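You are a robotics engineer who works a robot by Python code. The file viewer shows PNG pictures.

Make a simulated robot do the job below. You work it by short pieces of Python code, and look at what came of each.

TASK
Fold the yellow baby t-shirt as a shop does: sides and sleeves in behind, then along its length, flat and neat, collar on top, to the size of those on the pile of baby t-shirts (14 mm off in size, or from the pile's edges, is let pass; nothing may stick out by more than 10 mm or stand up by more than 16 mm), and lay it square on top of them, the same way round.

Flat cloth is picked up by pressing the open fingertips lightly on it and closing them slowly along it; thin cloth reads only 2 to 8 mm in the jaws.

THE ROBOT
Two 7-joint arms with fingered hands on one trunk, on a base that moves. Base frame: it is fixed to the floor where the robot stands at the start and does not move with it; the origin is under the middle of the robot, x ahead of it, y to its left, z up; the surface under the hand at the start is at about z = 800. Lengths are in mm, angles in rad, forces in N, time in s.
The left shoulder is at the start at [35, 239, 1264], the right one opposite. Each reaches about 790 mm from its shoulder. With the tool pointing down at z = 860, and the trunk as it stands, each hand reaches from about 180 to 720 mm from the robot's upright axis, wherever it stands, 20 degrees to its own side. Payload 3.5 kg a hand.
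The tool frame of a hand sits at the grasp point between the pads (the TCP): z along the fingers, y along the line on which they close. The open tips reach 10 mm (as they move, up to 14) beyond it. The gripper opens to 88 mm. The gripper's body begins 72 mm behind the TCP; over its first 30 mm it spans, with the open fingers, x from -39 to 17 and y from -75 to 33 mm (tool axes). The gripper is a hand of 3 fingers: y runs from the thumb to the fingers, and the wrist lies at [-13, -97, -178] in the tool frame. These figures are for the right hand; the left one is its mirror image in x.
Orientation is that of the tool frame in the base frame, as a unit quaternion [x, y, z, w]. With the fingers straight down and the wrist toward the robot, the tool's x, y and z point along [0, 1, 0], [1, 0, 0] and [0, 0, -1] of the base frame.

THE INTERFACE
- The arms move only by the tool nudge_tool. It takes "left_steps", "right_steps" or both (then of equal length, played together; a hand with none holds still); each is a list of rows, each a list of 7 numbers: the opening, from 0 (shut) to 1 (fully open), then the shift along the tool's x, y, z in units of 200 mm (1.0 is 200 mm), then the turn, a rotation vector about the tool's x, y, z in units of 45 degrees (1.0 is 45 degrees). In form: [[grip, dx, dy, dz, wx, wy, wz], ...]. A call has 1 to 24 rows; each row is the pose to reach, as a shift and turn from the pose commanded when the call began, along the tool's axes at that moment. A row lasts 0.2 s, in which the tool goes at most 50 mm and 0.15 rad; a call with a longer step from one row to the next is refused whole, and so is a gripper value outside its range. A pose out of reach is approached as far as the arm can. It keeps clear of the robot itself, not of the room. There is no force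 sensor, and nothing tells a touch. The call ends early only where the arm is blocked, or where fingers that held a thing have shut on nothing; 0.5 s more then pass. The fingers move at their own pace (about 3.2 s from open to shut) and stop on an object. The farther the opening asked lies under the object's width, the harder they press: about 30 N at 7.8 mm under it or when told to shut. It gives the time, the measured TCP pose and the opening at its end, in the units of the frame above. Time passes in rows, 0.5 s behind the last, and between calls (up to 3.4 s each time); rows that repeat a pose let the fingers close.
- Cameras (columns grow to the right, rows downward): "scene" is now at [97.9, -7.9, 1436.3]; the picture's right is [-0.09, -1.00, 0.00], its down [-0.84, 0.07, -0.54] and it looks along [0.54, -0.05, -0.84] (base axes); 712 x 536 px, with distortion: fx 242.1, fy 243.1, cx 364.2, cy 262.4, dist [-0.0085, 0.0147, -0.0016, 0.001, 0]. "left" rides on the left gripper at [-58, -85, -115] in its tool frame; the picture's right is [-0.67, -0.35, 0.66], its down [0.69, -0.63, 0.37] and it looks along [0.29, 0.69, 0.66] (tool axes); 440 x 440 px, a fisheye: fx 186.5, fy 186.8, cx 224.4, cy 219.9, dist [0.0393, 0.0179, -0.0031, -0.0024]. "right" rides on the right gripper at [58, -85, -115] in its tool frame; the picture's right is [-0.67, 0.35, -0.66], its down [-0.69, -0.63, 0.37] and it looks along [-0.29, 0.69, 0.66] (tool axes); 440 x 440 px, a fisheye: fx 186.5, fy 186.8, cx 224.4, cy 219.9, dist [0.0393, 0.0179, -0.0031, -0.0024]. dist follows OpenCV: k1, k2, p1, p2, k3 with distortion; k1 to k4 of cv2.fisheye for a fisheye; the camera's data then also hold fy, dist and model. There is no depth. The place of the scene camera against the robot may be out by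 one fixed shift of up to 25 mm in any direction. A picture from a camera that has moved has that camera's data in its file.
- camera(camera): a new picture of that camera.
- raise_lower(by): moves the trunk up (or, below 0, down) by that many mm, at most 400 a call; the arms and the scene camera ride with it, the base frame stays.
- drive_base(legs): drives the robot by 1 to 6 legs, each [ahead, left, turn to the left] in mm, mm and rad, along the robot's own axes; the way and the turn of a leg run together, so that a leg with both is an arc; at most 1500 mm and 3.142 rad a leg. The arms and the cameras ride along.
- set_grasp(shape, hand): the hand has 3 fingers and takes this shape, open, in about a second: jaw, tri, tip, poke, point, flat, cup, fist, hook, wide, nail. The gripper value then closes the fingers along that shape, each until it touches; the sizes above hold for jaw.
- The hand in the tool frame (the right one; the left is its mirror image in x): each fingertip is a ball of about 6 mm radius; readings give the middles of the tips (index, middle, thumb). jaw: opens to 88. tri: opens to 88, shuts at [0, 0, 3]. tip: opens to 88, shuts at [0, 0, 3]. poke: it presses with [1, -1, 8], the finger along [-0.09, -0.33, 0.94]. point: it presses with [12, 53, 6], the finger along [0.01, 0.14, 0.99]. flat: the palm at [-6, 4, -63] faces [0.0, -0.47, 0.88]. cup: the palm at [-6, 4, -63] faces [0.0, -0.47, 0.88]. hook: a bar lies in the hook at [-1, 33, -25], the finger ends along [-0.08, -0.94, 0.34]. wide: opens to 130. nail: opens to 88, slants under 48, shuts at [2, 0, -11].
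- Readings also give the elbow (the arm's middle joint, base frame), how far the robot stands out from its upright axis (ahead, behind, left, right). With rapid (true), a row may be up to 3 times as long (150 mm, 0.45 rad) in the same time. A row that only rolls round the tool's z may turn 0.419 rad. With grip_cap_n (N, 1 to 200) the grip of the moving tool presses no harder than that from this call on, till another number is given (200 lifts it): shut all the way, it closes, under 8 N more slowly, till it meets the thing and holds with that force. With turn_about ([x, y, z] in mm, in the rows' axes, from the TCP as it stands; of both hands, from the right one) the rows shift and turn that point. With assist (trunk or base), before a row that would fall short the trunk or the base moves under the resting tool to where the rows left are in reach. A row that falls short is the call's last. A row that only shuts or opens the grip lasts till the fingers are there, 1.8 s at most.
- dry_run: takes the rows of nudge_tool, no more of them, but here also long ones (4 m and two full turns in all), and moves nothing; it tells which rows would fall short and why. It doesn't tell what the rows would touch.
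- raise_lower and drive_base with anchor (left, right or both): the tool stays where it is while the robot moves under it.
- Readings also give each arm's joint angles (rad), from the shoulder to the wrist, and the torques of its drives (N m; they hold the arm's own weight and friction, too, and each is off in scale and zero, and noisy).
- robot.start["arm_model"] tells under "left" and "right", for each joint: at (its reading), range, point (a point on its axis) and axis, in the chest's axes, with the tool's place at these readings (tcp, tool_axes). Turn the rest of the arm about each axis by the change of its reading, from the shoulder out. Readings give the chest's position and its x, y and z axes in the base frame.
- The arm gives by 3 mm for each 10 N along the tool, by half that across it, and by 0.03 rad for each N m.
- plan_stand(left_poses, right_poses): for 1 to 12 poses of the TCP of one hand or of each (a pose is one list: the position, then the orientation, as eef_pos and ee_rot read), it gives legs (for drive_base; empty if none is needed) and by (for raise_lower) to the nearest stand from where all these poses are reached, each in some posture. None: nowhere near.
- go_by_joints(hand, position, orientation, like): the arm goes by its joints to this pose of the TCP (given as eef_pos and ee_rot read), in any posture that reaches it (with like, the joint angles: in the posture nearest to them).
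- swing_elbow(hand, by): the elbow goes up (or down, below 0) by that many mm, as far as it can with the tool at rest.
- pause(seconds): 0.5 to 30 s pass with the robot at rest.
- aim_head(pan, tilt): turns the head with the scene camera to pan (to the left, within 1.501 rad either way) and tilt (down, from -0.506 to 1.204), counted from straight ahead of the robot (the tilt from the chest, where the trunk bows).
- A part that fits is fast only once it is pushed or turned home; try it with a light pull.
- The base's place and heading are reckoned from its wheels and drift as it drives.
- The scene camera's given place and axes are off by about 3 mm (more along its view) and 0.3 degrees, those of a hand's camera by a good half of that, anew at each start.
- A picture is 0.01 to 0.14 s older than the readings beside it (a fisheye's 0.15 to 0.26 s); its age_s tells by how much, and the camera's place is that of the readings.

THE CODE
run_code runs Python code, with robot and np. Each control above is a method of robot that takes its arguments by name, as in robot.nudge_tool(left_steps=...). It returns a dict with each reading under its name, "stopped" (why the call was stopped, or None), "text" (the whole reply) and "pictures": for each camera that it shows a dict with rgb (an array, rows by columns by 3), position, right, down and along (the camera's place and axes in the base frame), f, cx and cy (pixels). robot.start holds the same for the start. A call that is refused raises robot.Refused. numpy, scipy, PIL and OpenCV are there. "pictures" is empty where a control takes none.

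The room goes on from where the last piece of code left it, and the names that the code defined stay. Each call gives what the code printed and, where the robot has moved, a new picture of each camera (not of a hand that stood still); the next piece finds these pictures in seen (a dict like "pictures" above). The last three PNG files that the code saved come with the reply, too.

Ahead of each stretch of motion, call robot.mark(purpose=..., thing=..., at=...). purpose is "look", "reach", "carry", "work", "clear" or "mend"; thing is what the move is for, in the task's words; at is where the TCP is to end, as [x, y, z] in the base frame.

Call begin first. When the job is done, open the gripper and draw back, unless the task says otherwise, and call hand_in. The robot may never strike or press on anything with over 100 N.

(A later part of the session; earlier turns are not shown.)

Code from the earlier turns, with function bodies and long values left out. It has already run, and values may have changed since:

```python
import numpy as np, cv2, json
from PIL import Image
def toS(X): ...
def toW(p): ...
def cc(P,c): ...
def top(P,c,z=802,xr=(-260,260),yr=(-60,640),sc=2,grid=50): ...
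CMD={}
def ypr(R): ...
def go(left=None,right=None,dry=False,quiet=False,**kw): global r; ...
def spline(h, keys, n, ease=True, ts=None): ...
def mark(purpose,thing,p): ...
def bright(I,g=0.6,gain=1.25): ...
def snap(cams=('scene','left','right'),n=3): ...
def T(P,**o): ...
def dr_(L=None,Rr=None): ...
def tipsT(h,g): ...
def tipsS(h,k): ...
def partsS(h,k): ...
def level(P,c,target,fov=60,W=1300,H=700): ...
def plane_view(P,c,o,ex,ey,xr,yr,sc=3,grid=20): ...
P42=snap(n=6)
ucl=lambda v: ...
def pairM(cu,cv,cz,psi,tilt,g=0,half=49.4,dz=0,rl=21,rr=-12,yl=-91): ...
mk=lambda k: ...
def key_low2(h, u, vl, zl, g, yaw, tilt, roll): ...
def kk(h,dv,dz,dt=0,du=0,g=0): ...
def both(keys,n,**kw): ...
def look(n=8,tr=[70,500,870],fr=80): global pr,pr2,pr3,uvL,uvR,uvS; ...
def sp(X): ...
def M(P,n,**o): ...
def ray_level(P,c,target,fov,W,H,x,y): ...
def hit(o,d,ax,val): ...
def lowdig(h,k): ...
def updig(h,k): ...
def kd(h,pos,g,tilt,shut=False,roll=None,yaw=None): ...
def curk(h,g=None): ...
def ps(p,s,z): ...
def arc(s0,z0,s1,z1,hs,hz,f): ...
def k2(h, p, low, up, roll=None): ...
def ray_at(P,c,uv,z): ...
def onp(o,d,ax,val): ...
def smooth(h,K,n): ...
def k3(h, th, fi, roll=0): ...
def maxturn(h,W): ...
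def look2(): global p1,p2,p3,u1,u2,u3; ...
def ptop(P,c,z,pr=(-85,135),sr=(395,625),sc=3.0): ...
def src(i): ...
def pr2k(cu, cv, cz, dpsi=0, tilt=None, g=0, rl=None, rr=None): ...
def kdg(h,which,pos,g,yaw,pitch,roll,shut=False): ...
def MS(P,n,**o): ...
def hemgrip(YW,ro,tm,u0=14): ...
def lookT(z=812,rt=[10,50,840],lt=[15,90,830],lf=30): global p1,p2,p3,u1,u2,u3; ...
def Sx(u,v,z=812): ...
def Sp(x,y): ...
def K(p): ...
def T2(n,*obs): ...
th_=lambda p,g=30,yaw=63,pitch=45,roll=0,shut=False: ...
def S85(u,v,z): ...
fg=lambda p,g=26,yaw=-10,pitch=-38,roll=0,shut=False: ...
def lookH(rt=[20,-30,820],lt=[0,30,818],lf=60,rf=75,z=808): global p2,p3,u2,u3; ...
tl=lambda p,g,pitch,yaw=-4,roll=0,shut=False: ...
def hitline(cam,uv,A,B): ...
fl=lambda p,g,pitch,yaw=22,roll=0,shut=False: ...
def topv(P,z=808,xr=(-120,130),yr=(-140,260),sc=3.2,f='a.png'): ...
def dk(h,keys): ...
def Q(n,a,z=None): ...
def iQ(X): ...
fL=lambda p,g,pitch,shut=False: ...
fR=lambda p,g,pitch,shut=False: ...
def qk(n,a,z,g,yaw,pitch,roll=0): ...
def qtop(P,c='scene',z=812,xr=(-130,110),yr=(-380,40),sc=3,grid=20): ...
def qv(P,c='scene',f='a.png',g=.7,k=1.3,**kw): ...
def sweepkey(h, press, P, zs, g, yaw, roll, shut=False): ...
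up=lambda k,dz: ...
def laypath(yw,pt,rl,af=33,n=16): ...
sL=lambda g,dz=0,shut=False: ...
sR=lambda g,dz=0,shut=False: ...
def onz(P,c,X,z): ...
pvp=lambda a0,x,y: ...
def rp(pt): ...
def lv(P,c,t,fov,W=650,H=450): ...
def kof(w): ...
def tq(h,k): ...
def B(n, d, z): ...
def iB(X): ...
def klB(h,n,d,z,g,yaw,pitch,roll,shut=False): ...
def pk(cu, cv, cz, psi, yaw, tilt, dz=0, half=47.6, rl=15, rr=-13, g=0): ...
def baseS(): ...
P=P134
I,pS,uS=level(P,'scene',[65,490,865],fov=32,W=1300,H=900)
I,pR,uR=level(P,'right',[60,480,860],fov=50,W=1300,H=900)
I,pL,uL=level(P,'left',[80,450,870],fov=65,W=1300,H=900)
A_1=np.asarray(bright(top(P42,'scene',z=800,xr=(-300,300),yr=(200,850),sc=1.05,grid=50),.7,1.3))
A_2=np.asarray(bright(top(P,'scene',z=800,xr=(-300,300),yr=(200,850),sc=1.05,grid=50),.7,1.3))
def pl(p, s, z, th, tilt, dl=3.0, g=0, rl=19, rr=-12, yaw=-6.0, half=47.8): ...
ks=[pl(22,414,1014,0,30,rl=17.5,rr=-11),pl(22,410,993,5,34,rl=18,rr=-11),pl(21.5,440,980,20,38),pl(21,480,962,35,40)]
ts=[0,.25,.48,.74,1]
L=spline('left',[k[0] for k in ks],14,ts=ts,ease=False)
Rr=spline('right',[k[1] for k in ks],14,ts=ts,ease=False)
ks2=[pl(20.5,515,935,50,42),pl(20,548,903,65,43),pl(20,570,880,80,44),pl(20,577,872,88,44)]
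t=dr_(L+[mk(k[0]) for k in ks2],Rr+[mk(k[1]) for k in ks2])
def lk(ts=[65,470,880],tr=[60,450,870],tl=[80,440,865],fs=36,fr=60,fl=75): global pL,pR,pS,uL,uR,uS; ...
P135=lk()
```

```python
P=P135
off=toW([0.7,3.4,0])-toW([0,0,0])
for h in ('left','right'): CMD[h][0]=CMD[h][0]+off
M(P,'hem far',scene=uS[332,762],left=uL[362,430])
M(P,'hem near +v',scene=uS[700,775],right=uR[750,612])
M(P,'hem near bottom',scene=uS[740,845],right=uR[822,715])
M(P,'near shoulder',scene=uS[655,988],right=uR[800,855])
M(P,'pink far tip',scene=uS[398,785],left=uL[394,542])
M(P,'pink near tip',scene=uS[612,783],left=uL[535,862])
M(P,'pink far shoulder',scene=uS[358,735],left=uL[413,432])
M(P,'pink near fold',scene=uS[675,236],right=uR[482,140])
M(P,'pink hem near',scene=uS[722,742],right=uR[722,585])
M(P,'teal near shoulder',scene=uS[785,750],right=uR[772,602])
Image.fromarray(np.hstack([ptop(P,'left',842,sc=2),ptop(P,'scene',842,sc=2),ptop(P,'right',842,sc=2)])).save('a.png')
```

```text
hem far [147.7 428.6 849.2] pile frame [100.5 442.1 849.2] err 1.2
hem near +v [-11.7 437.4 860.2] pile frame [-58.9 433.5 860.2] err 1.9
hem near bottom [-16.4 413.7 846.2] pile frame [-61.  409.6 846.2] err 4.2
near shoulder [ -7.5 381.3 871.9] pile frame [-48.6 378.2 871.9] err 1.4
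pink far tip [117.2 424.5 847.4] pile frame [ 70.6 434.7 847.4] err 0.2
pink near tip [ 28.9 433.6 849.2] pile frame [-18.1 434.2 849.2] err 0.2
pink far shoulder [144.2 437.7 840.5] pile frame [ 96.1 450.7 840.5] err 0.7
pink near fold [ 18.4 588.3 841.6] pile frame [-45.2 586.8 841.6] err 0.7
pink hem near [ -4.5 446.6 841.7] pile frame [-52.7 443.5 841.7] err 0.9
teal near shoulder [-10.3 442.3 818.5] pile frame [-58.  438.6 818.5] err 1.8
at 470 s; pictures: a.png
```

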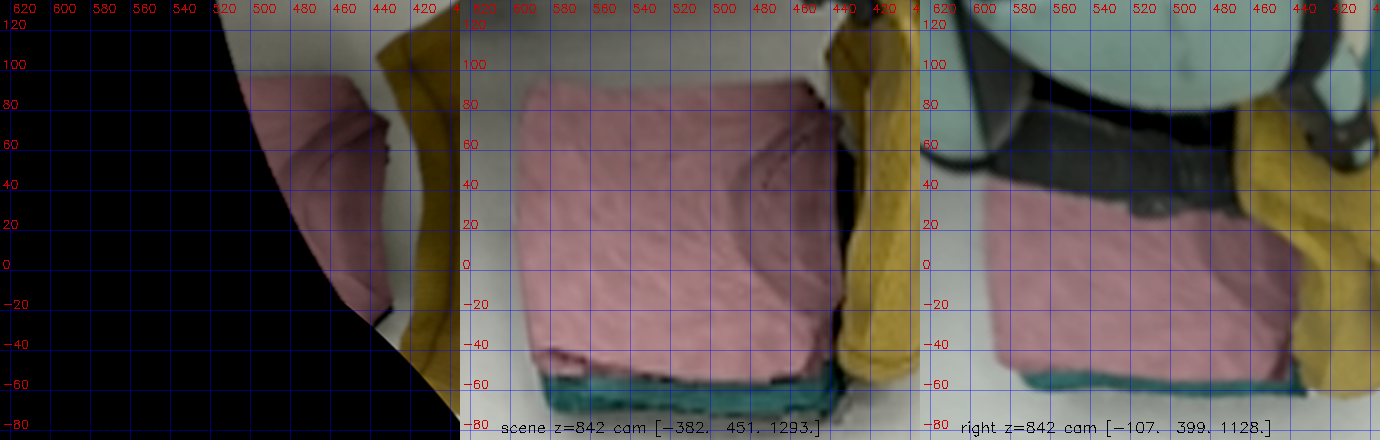

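```python
ks=[pl(21.5,426,994,0,33.5,rl=18,rr=-11),pl(21.5,434,982,8,34.5,rl=18,rr=-11),pl(21,461,971,22,37),pl(21,495,952,38,40),pl(20.5,526,926,55,42)]
ts=[0,.16,.32,.52,.76,1]
L=spline('left',[k[0] for k in ks],15,ts=ts,ease=False); Rr=spline('right',[k[1] for k in ks],15,ts=ts,ease=False)
for a,b in zip(L,Rr): print(sp(toS(a[0])),ypr(a[1]).round(),sp(toS(b[0])),ypr(b[1]).round(),round(np.linalg.norm(a[0]-b[0]),1))
t=dr_(L,Rr); print(t)
if t.startswith('every row'):
    go(L,Rr)
    P136=lk(ts=[65,490,875],tr=[60,470,875],tl=[80,460,865],fs=36,fr=75,fl=75)
```

```text
[ 69.6 419.4 998.9] [-96.  33.  18.] [-25.9 419.4 993.8] [ 84. -33. -11.] 95.6
[ 69.3 424.3 997.3] [-96.  33.  18.] [-26.2 424.3 992.3] [ 84. -33. -11.] 95.6
[ 69.2 428.1 994.4] [-96.  34.  18.] [-26.3 428.  989.4] [ 84. -34. -11.] 95.6
[ 69.2 431.1 988.8] [-96.  34.  18.] [-26.3 430.7 983.8] [ 84. -34. -11.] 95.6
[ 69.2 435.4 983.6] [-96.  35.  18.] [-26.2 434.7 978.7] [ 84. -35. -11.] 95.6
[ 69.1 443.5 980. ] [-96.  35.  18.] [-26.4 442.3 975.1] [ 84. -35. -11.] 95.6
[ 68.9 453.8 976.5] [-96.  36.  19.] [-26.6 452.3 971.7] [ 84. -36. -12.] 95.6
[ 68.7 463.8 972.4] [-96.  37.  19.] [-26.8 461.9 967.8] [ 84. -37. -12.] 95.6
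[ 68.7 473.5 967.6] [-96.  38.  19.] [-26.8 471.2 963.2] [ 84. -38. -12.] 95.6
[ 68.7 483.2 962.3] [-96.  39.  19.] [-26.7 480.6 958. ] [ 84. -39. -12.] 95.6
[ 68.8 492.8 956.4] [-96.  40.  19.] [-26.7 489.9 952.4] [ 84. -40. -12.] 95.6
[ 68.7 502.  950.1] [-96.  40.  19.] [-26.8 498.7 946.3] [ 84. -40. -12.] 95.6
[ 68.6 510.9 943.1] [-96.  41.  19.] [-26.9 507.4 939.6] [ 84. -41. -12.] 95.6
[ 68.4 519.6 935.6] [-96.  42.  19.] [-27.  515.8 932.4] [ 84. -42. -12.] 95.6
[ 68.2 528.  927.4] [-96.  42.  19.] [-27.2 524.  924.6] [ 84. -42. -12.] 95.6
every row is in reach
["left joints allow a turn about the tool's z of: [2.269, -1.571]", "right joints allow a turn about the tool's z of: [0.524, -0.873]"]
t 474.3 stopped None chest z 1148.7
left S [124.4 517.8 927.2] cmd [124.9 517.6 927.4] ypr [-96.1  42.   19. ] open 8.9 q [0.9, 0.32, -0.24, 1.13, 2.14, -1.33, -1.12]
    tips [[120.8, 508.1, 930.7], [133.2, 511.3, 934.0], [124.6, 521.6, 922.1]] tool [[-3.7, 9.8, 3.1], [9.4, 8.7, 1.8], [-0.6, -6.3, 1.1]] tq [13.22, 3.7, 4.25, 5.47, 0.66, 0.44, -0.03]
right S [ 29.1 523.3 924.1] cmd [ 29.5 523.8 924.6] ypr [ 84.  -41.9 -12.3] open 6.9 q [2.07, 0.29, -1.95, 1.29, 2.3, -1.28, 0.03]
    tips [[25.0, 527.4, 915.1], [39.0, 528.6, 917.6], [26.2, 517.0, 926.9]] tool [[5.3, 8.7, 3.2], [-8.9, 9.0, 2.6], [2.7, -6.8, 1.8]] tq [15.04, 6.08, 3.18, -2.74, -0.07, -0.1, -0.08]
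at 474 s; pictures: scene, right, left, a.png, b.png, c.png
```

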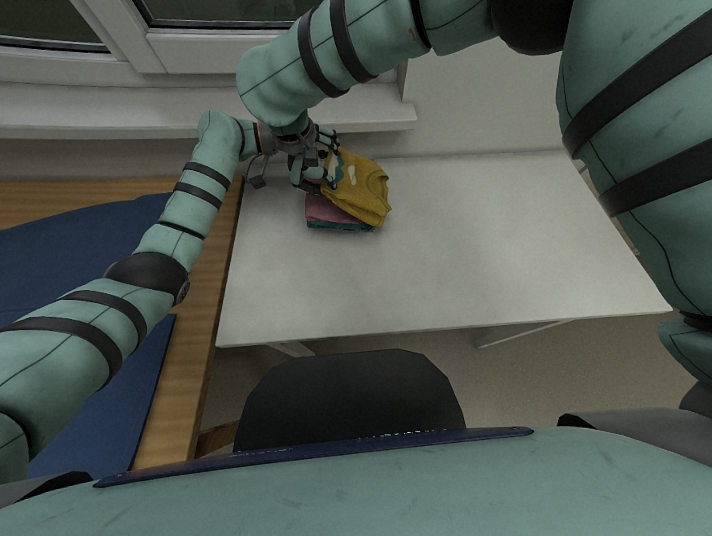

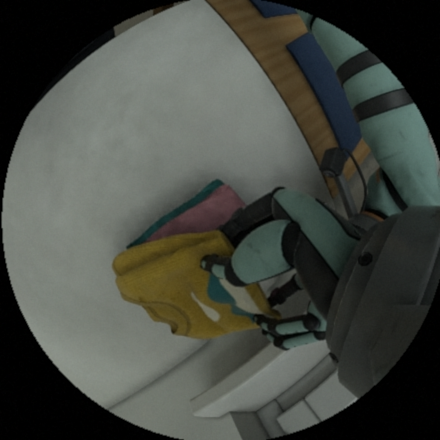

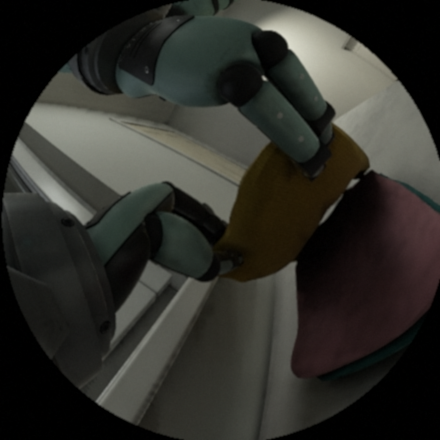

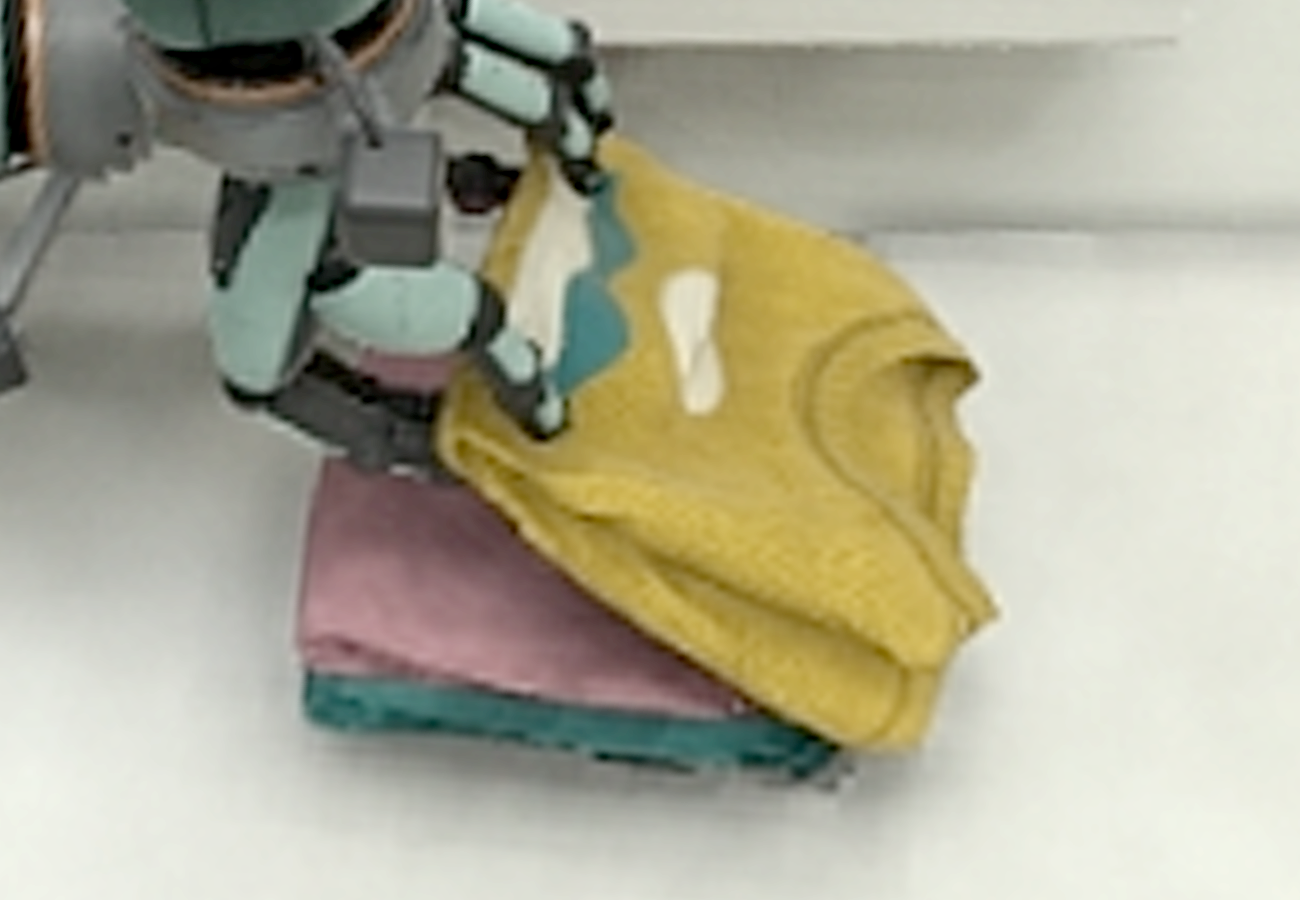

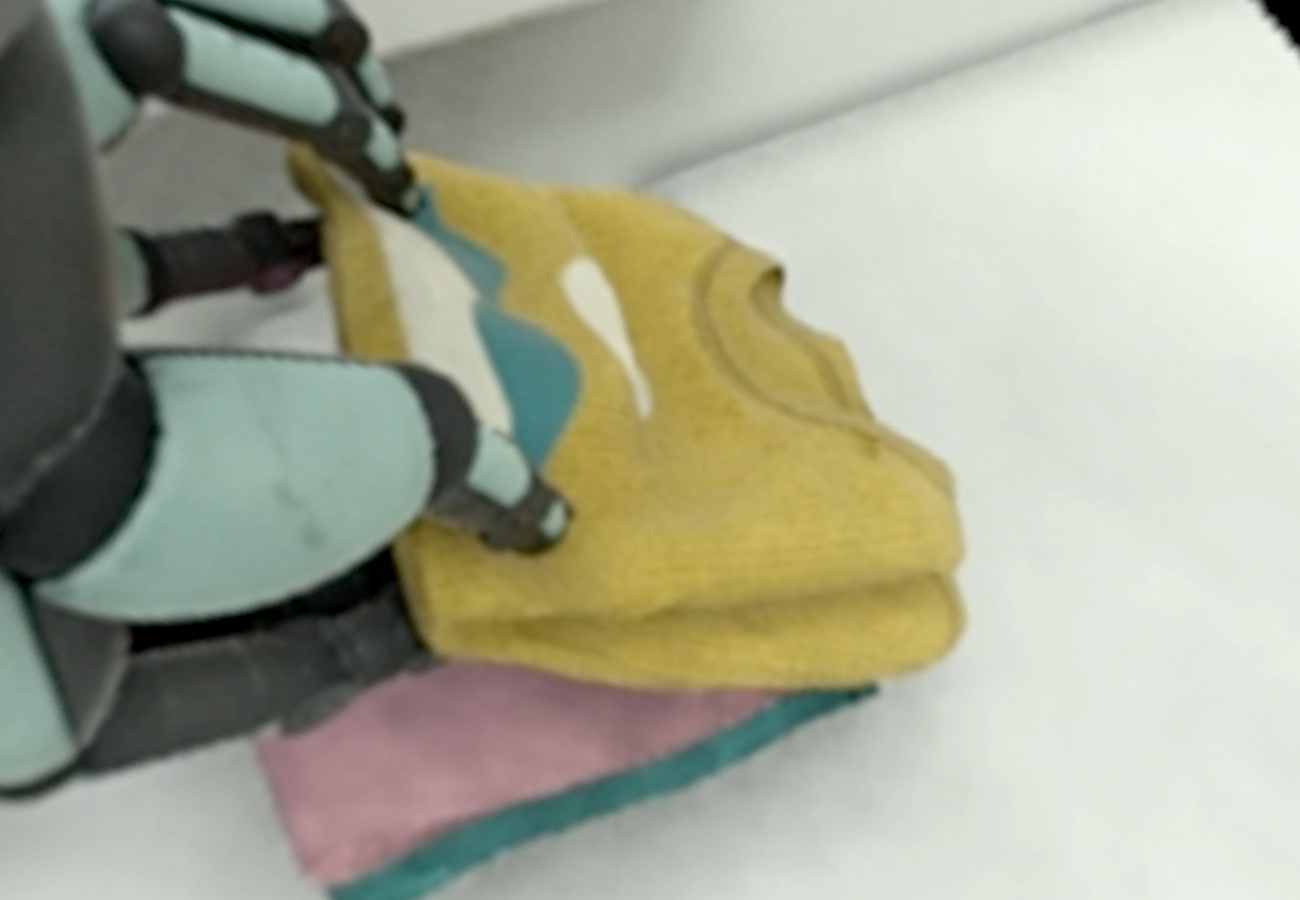

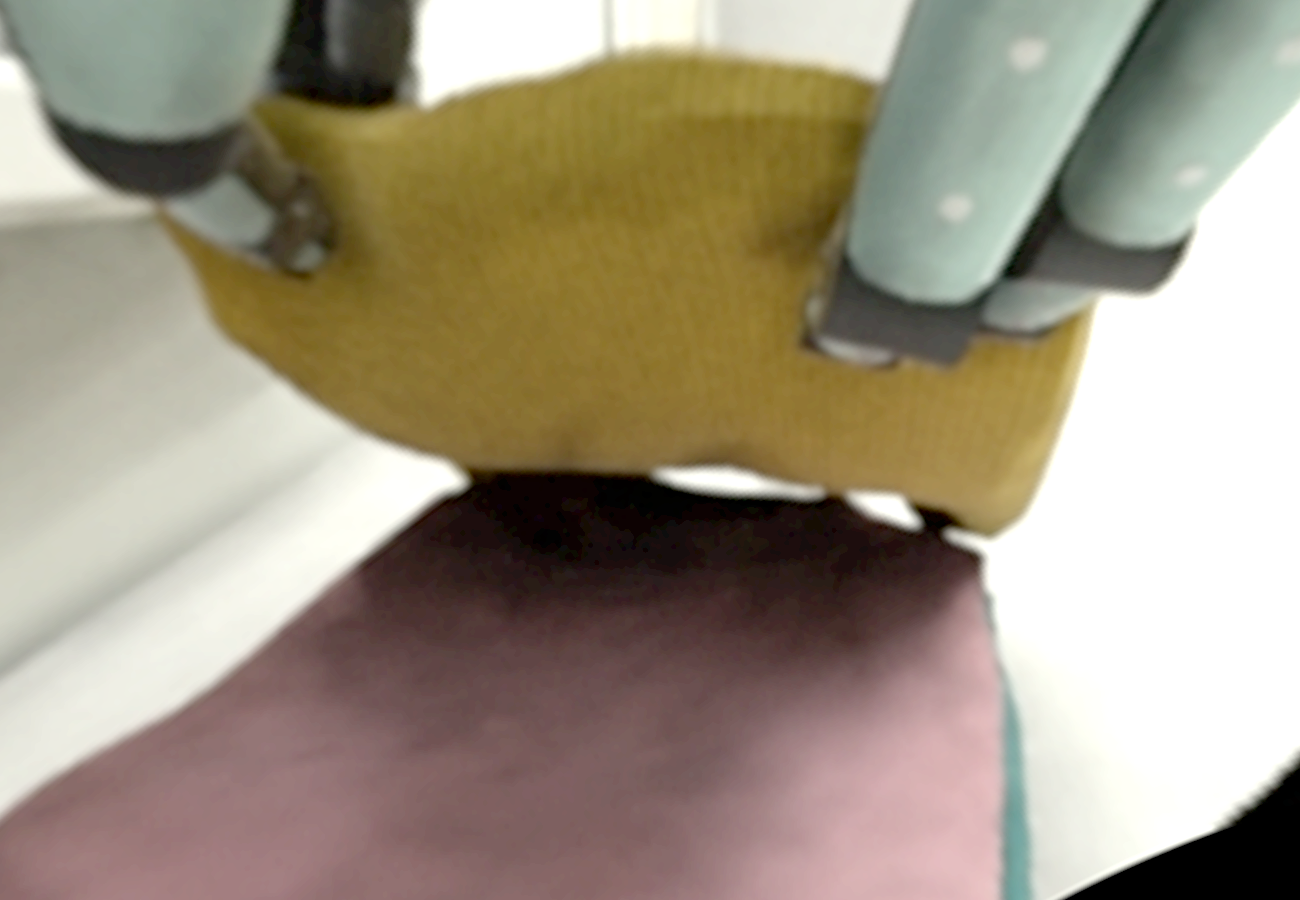

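```python
P=P136
X={}
for nme,a,b in (('far tip',(375,980),(272,781)),('near tip',(612,998),(478,953)),('near shoulder',(668,935),(565,958)),('hem near low',(748,915),(640,958)),('hem seam',(735,880),(668,925)),('collar front',(400,800),(300,700)),('near fold corner',(450,443),(640,432)),('teal mid notch',(275,610),(303,500)),('white notch',(272,582),(302,474)),('far fold corner',(140,533),(155,295)),('teal near shoulder',(778,835),(688,878))):
    X[nme]=M(P,nme,scene=uS[a],right=uR[b])
print(np.linalg.norm(X['near tip']-X['near fold corner']),np.linalg.norm(X['far tip']-X['far fold corner']),np.linalg.norm(X['hem near low']-X['near fold corner']))
Image.fromarray(np.hstack([ptop(P135,'scene',842,pr=(-85,135),sr=(385,615)),ptop(P,'scene',842,pr=(-85,135),sr=(385,615))])).save('a.png')
```

```text
far tip [111.7 387.7 859.2] pile frame [ 69.2 397.5 859.2] err 0.1
near tip [ 19.7 393.1 856.2] pile frame [-22.9 393.  856.2] err 0.5
near shoulder [ -3.  413.6 860.2] pile frame [-47.6 410.8 860.2] err 0.7
hem near low [-15.7 418.1 841.7] pile frame [-60.8 414.  841.7] err 0.3
hem seam [-16.2 430.1 845.3] pile frame [-62.6 425.9 845.3] err 2.6
collar front [ 72.5 446.2 897.6] pile frame [ 23.9 451.4 897.6] err 5.5
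near fold corner [  7.8 540.  936. ] pile frame [-50.6 537.7 936. ] err 1.3
teal mid notch [ 65.7 500.8 940.3] pile frame [ 11.2 505.  940.3] err 0.9
white notch [ 58.8 507.7 948.6] pile frame [  3.6 511.  948.6] err 0.1
far fold corner [109.  522.6 953.5] pile frame [ 51.9 531.4 953.5] err 0.9
teal near shoulder [-12.2 437.9 822.9] pile frame [-59.4 434.1 822.9] err 0.3
167.5517381723281 164.69372717410778 155.88562321917817
at 474 s; pictures: a.png
```

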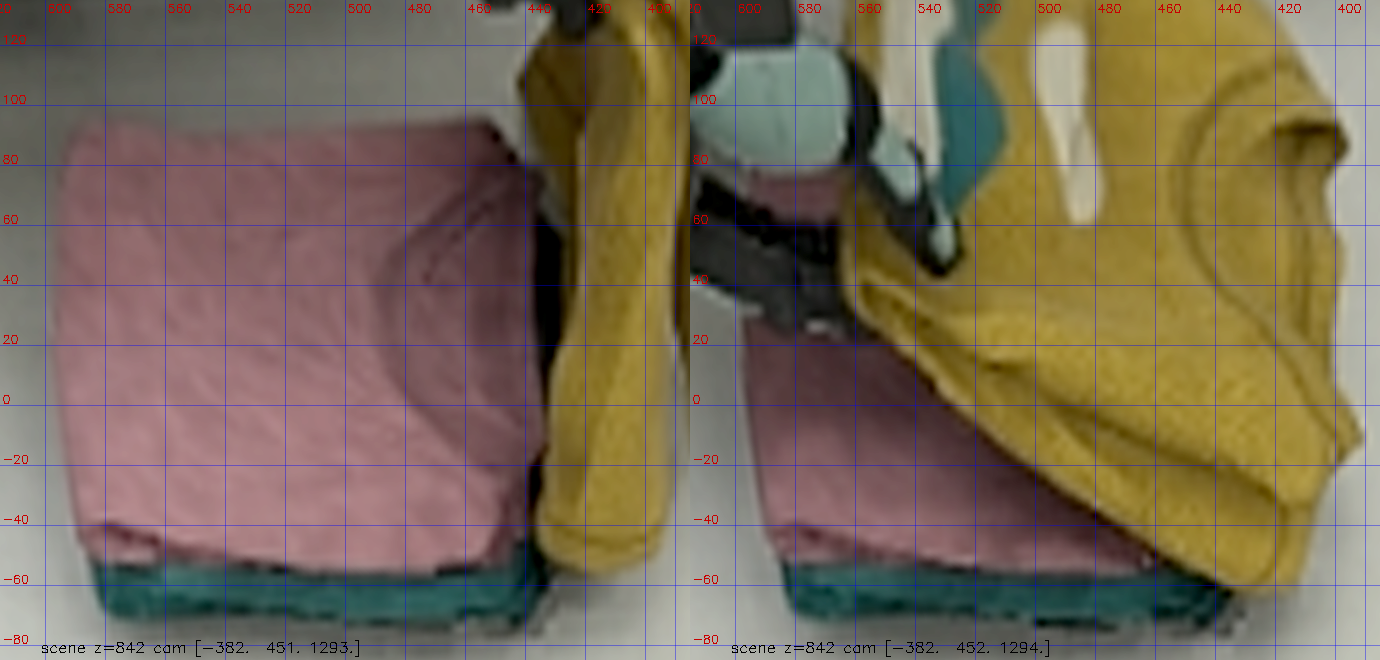

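```python
ks=[pl(21,537,906,66,43),pl(21,549,889,78,44),pl(21,561,880,85,44),pl(21,572,876,88,44)]
L=spline('left',[k[0] for k in ks],10); Rr=spline('right',[k[1] for k in ks],10)
t=dr_(L,Rr); print(t)
if t.startswith('every row'):
    mark('carry','folded yellow t-shirt, laid square on the pile',ps(21,572,876))
    go(L,Rr)
    P137=lk(ts=[70,505,860],tr=[60,495,862],tl=[80,540,860],fs=32,fr=85,fl=85)
```

```text
every row is in reach
["left joints allow a turn about the tool's z of: [0.698, -0.873]", "right joints allow a turn about the tool's z of: [0.175, -0.349]"]
t 476.8 stopped None chest z 1148.7
left S [130.4 563.8 875.9] cmd [130.4 563.7 876.1] ypr [-95.7  44.1  18.8] open 8.9 q [0.87, 0.32, -0.16, 0.93, 2.26, -1.47, -1.3]
    tips [[126.9, 554.2, 879.8], [139.3, 557.5, 882.9], [130.5, 567.4, 870.6]] tool [[-3.7, 9.8, 3.1], [9.4, 8.7, 1.8], [-0.6, -6.3, 1.1]] tq [13.05, 4.84, 3.59, 5.42, 0.61, 0.36, 0.0]
right S [ 34.9 568.3 875.7] cmd [ 34.9 569.1 875.9] ypr [ 84.2 -44.3 -11.7] open 6.9 q [1.94, 0.04, -1.94, 0.94, 2.32, -1.37, -0.01]
    tips [[30.8, 572.1, 866.6], [44.7, 573.3, 868.9], [32.0, 562.1, 878.8]] tool [[5.3, 8.7, 3.2], [-8.9, 9.0, 2.6], [2.7, -6.8, 1.8]] tq [15.66, 6.28, 2.67, -2.36, -0.17, -0.04, -0.02]
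at 477 s; pictures: scene, right, left, a.png, b.png, c.png
```

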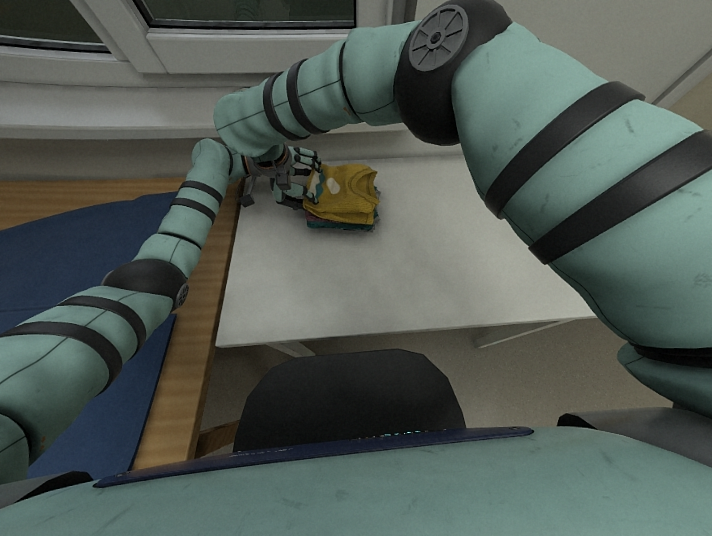

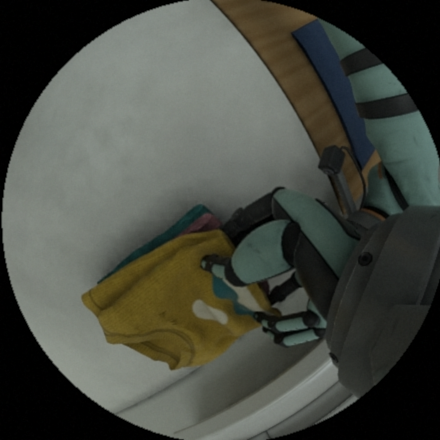

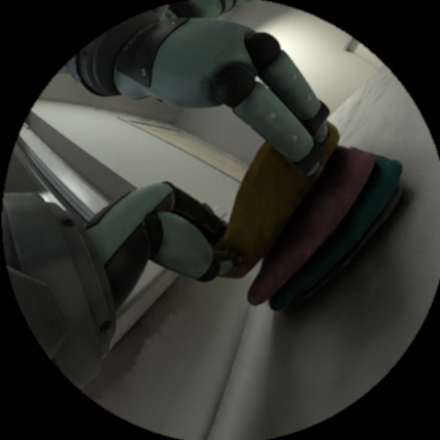

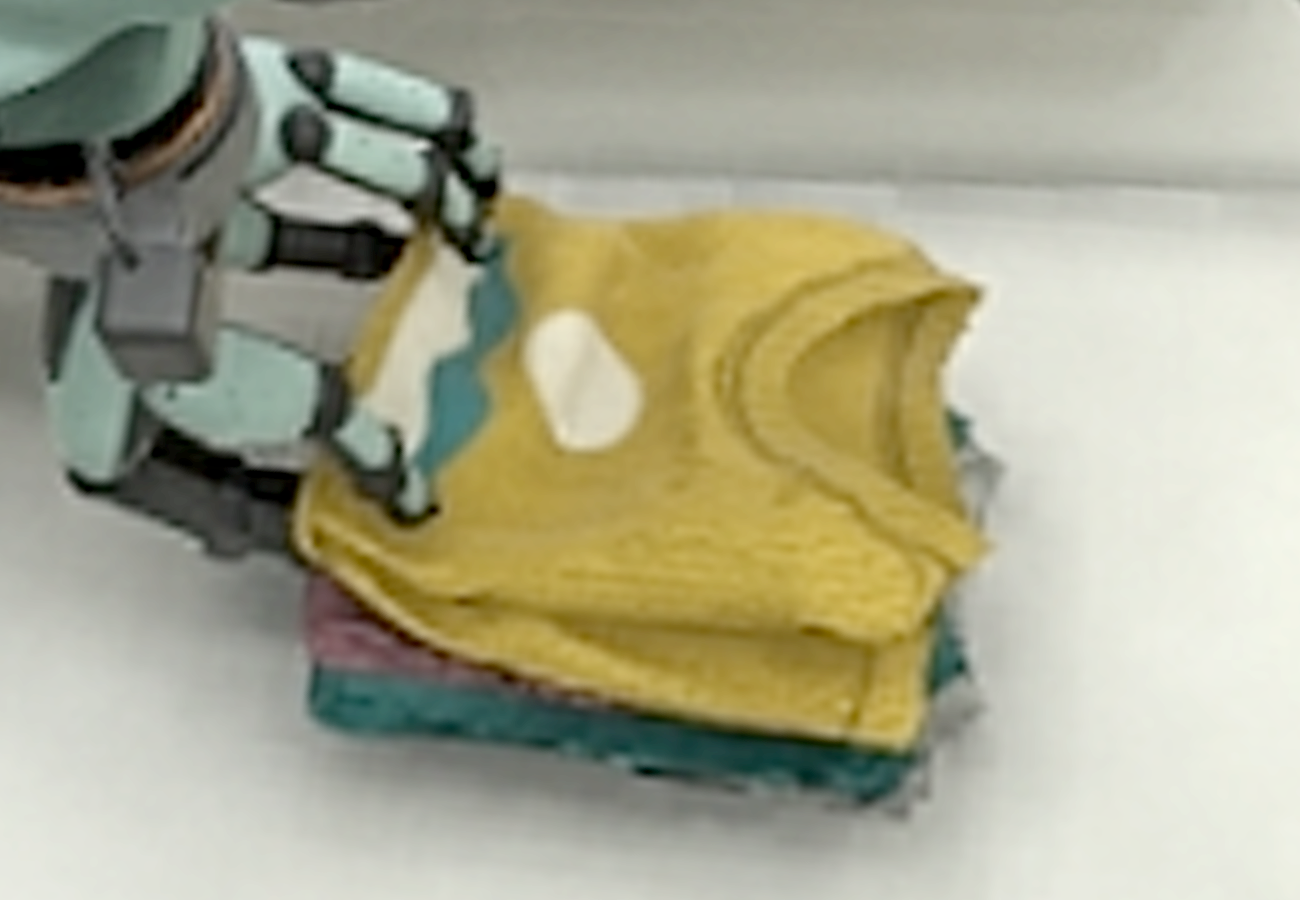

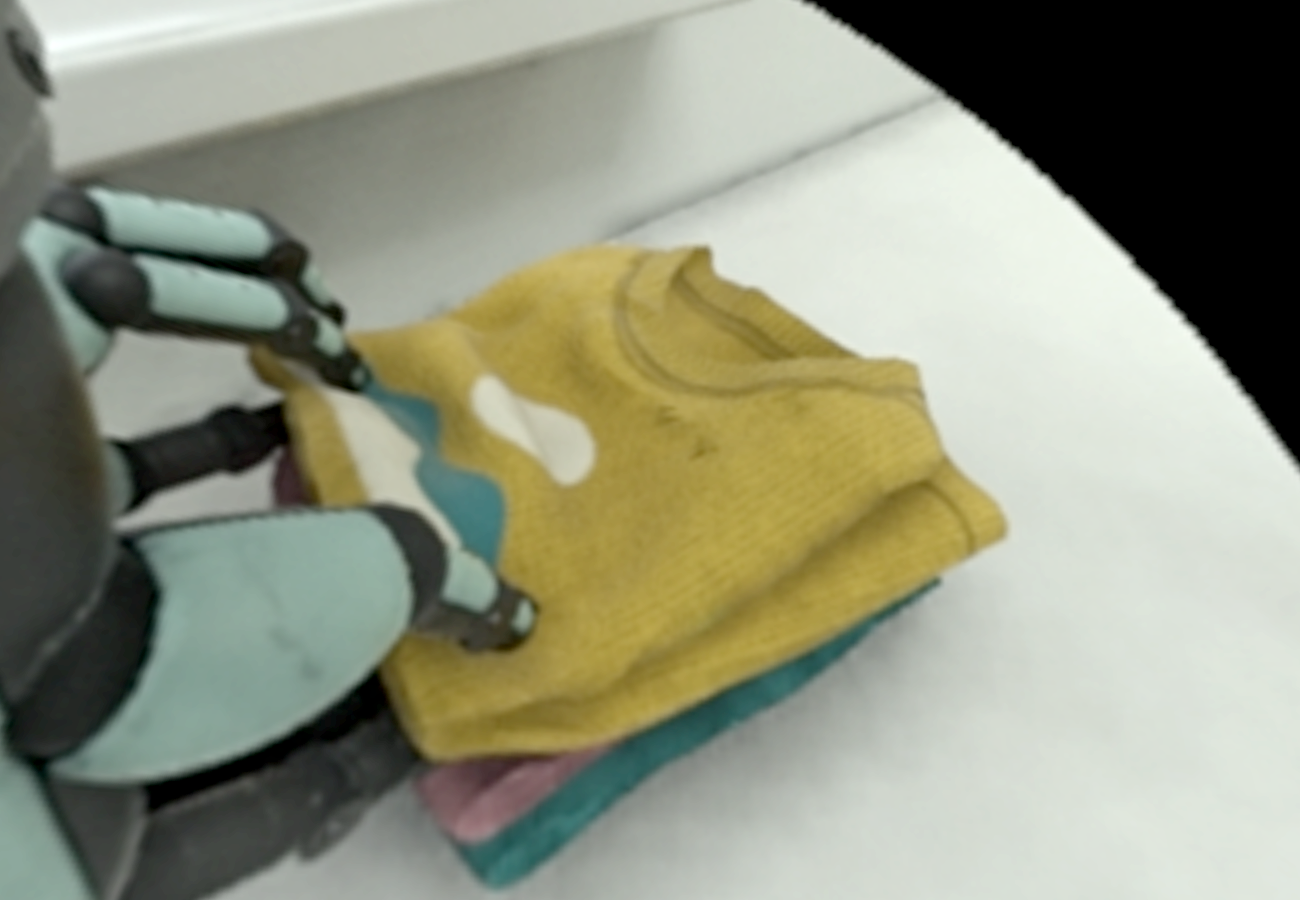

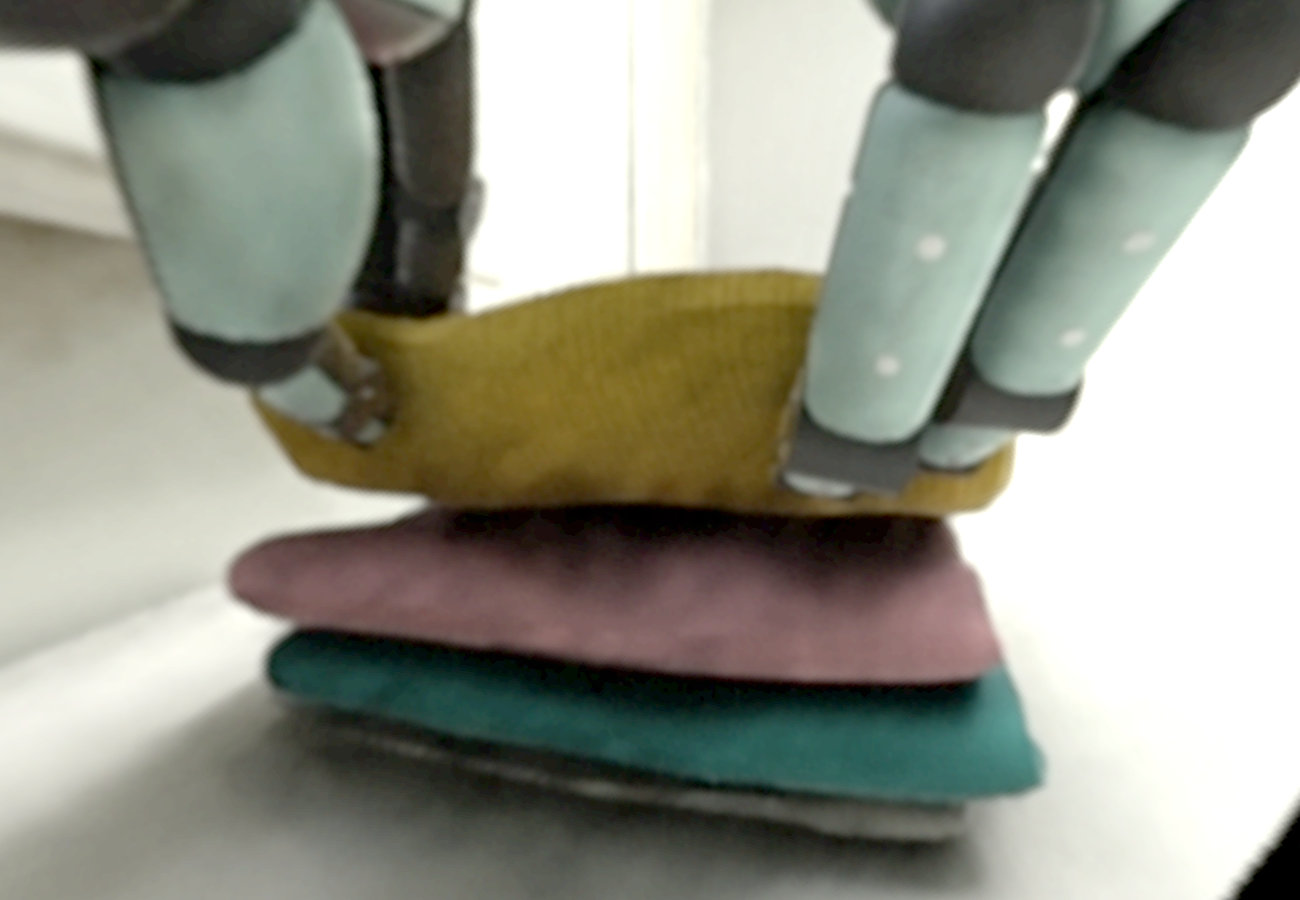

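```python
P=P137
X={}
for nme,a,b in (('far tip',(287,982),(247,708)),('near tip',(545,992),(363,917)),('near shoulder',(635,905),(455,945)),('hem near corner',(745,912),(535,1005)),('hem seam',(735,850),(555,968)),('hem near mid',(690,640),(710,680)),('collar front',(370,745),(300,640)),('near fold corner',(540,298),(748,428)),('teal mid notch',(360,482),(462,445)),('white notch',(360,435),(478,415)),('teal near shoulder',(778,915),(583,940)),('teal near fold',(715,315),(882,497)),('pink near fold',(625,310),(820,455)),('top near kink',(600,460),(665,635))):
    X[nme]=M(P,nme,scene=uS[a],right=uR[b])
Image.fromarray(np.hstack([ptop(P,'scene',860),ptop(P,'right',860)])).save('a.png')
ex=ps(1,0,0); Image.fromarray(np.vstack([np.asarray(plane_view(P,'left',ps(0,s,0),-ex,np.array([0,0,-1.]),(-125,85),(-915,-795),sc=4,grid=10)) for s in (590,560)])).save('b.png')
```

```text
far tip [118.5 416.9 872.9] pile frame [ 72.8 427.3 872.9] err 1.1
near tip [ 25.8 421.1 876.2] pile frame [-19.9 421.4 876.2] err 0.6
near shoulder [  0.8 442.8 871.9] pile frame [-47.  440.3 871.9] err 0.8
hem near corner [-21.1 441.2 857.9] pile frame [-68.6 436.3 857.9] err 1.1
hem seam [-18.7 455.4 858.7] pile frame [-67.8 450.7 858.7] err 0.7
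hem near mid [ 22.2 513.8 807.6] pile frame [-33.4 513.2 807.6] err 9.1
collar front [ 74.8 481.7 893.5] pile frame [ 22.3 487.  893.5] err 4.2
near fold corner [ 13.1 585.4 887.8] pile frame [-50.2 583.4 887.8] err 0.9
teal mid notch [ 75.1 548.1 884.3] pile frame [ 15.5 553.  884.3] err 1.3
white notch [ 65.6 558.5 893.9] pile frame [  4.9 562.3 893.9] err 1.1
teal near shoulder [-10.4 438.7 825.2] pile frame [-57.7 435.  825.2] err 3.3
teal near fold [  6.6 587.2 826.9] pile frame [-56.8 584.5 826.9] err 0.5
pink near fold [ 14.  587.1 853.7] pile frame [-49.5 585.2 853.7] err 0.2
top near kink [  5.  546.8 877.9] pile frame [-54.  544.2 877.9] err 1.6
at 477 s; pictures: a.png, b.png
```

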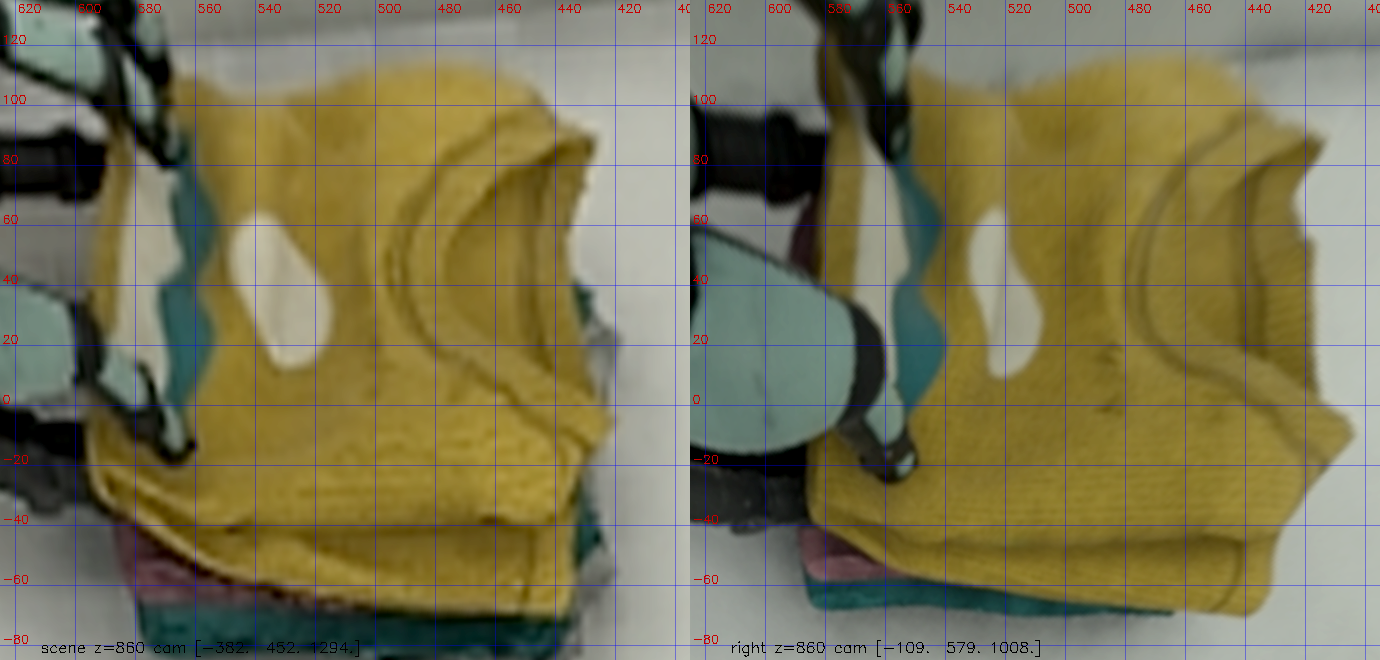

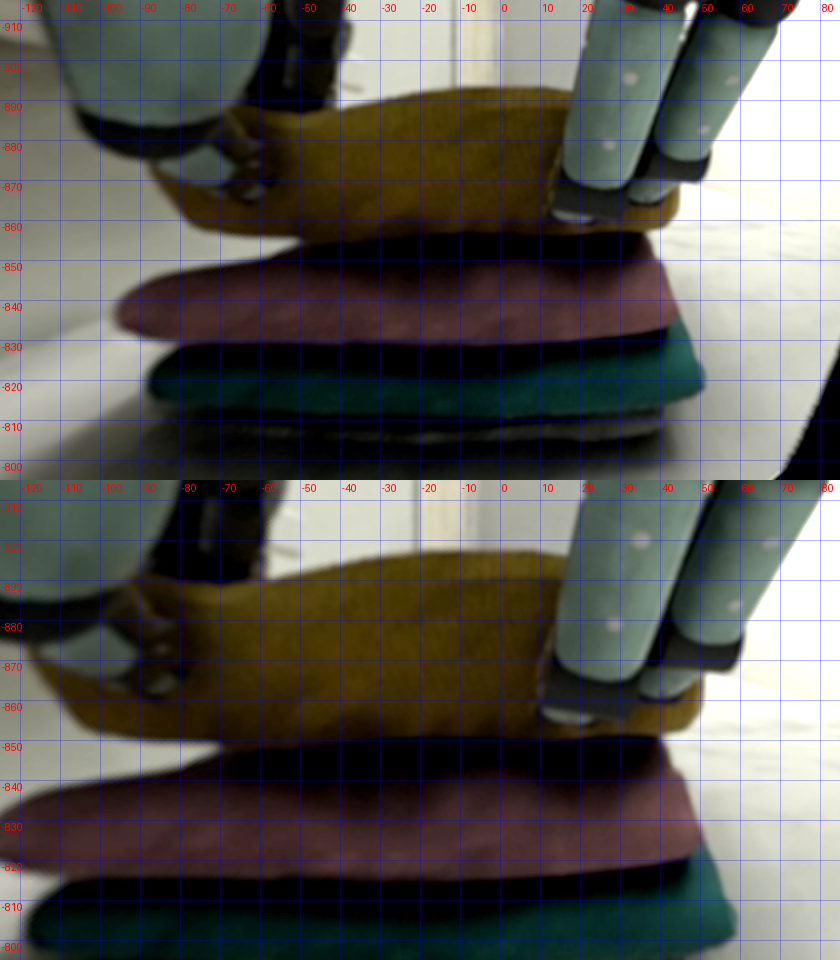

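```python
kl0=curk('left',8.9); kr0=curk('right',6.9)
lL=sp(lowdig('left',kl0)); lR=sp(lowdig('right',kr0)); print(lL,lR,sp(updig('left',kl0)),sp(updig('right',kr0)))
seq=[(14,0.5,-1,44),(19,4,-3,43.5),(24,9,-5,42),(29,15,-6.5,40),(34,21,-7,38),(39,27,-7,36),(42,32,-7,34)]
KL=[];KR=[]
for g,ds,dz,tl in seq:
    KL.append(kd('left',ps(lL[0],lL[1]+ds,lL[2]+dz),g,tl,roll=19,yaw=-96))
    KR.append(kd('right',ps(lR[0],lR[1]+ds,lR[2]+dz*.9),g,tl,roll=-12,yaw=84))
    print(sp(lowdig('left',KL[-1])),sp(updig('left',KL[-1])),'|',sp(lowdig('right',KR[-1])),sp(updig('right',KR[-1])))
L=[mk(k) for k in KL]; Rr=[mk(k) for k in KR]
t=dr_(L,Rr); print(t)
if t.startswith('every row'):
    mark('clear','yellow t-shirt on the pile: let go',(np.array(KL[-1][:3])+KR[-1][:3])/2)
    go(L,Rr)
    P138=lk(ts=[70,505,860],tr=[60,495,862],tl=[80,540,860],fs=32,fr=85,fl=85)
```

```text
[ 69.5 581.1 866.4] [-24.  573.8 867.2] [ 71.9 565.2 881. ] [-26.2 560.3 881.4]
[ 69.5 581.6 865.4] [ 71.9 562.  883.5] | [-24.  574.3 866.3] [-26.2 555.7 885.5]
[ 69.5 585.1 863.4] [ 71.9 561.7 884.8] | [-24.  577.8 864.5] [-26.1 555.4 886.9]
[ 69.5 590.1 861.4] [ 71.9 562.4 885.5] | [-24.  582.8 862.7] [-26.1 556.1 887.9]
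[ 69.5 596.1 859.9] [ 71.9 563.8 886.3] | [-24.  588.8 861.4] [-26.1 557.4 888.8]
[ 69.5 602.1 859.4] [ 71.9 565.  887.7] | [-24.  594.8 860.9] [-26.1 558.5 890.3]
[ 69.5 608.1 859.4] [ 72.  565.9 889.3] | [-24.  600.8 860.9] [-26.1 559.5 892. ]
[ 69.5 613.1 859.4] [ 72.  567.4 889.5] | [-24.  605.8 860.9] [-26.1 560.9 892.2]
every row is in reach
["left joints allow a turn about the tool's z of: [1.047, -1.571]", "right joints allow a turn about the tool's z of: [0.349, -0.524]"]
t 482.8 stopped None chest z 1149.1
left S [132.7 580.1 876.4] cmd [132.2 580.3 877. ] ypr [-95.8  34.2  18.9] open 40.9 q [0.88, 0.39, -0.23, 1.02, 2.14, -1.44, -1.2]
    tips [[126.7, 556.0, 888.4], [140.3, 557.3, 890.7], [135.6, 601.1, 859.0]] tool [[-4.6, 27.1, 2.6], [9.2, 26.2, 3.7], [-0.1, -27.3, 2.6]] tq [12.99, 5.25, 4.29, 5.39, 0.73, 0.29, -0.01]
right S [ 36.8 584.3 878.2] cmd [ 36.7 585.  878.6] ypr [ 84.1 -34.4 -11.8] open 39.6 q [1.95, 0.13, -1.92, 1.06, 2.25, -1.16, -0.04]
    tips [[34.5, 603.0, 859.1], [47.7, 605.6, 862.5], [34.6, 559.5, 891.7]] tool [[5.2, 25.9, 4.4], [-8.4, 27.2, 2.1], [0.2, -28.2, 3.0]] tq [14.84, 5.25, 3.01, -2.6, -0.07, -0.07, 0.02]
at 483 s; pictures: scene, right, left, a.png, b.png, c.png
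```

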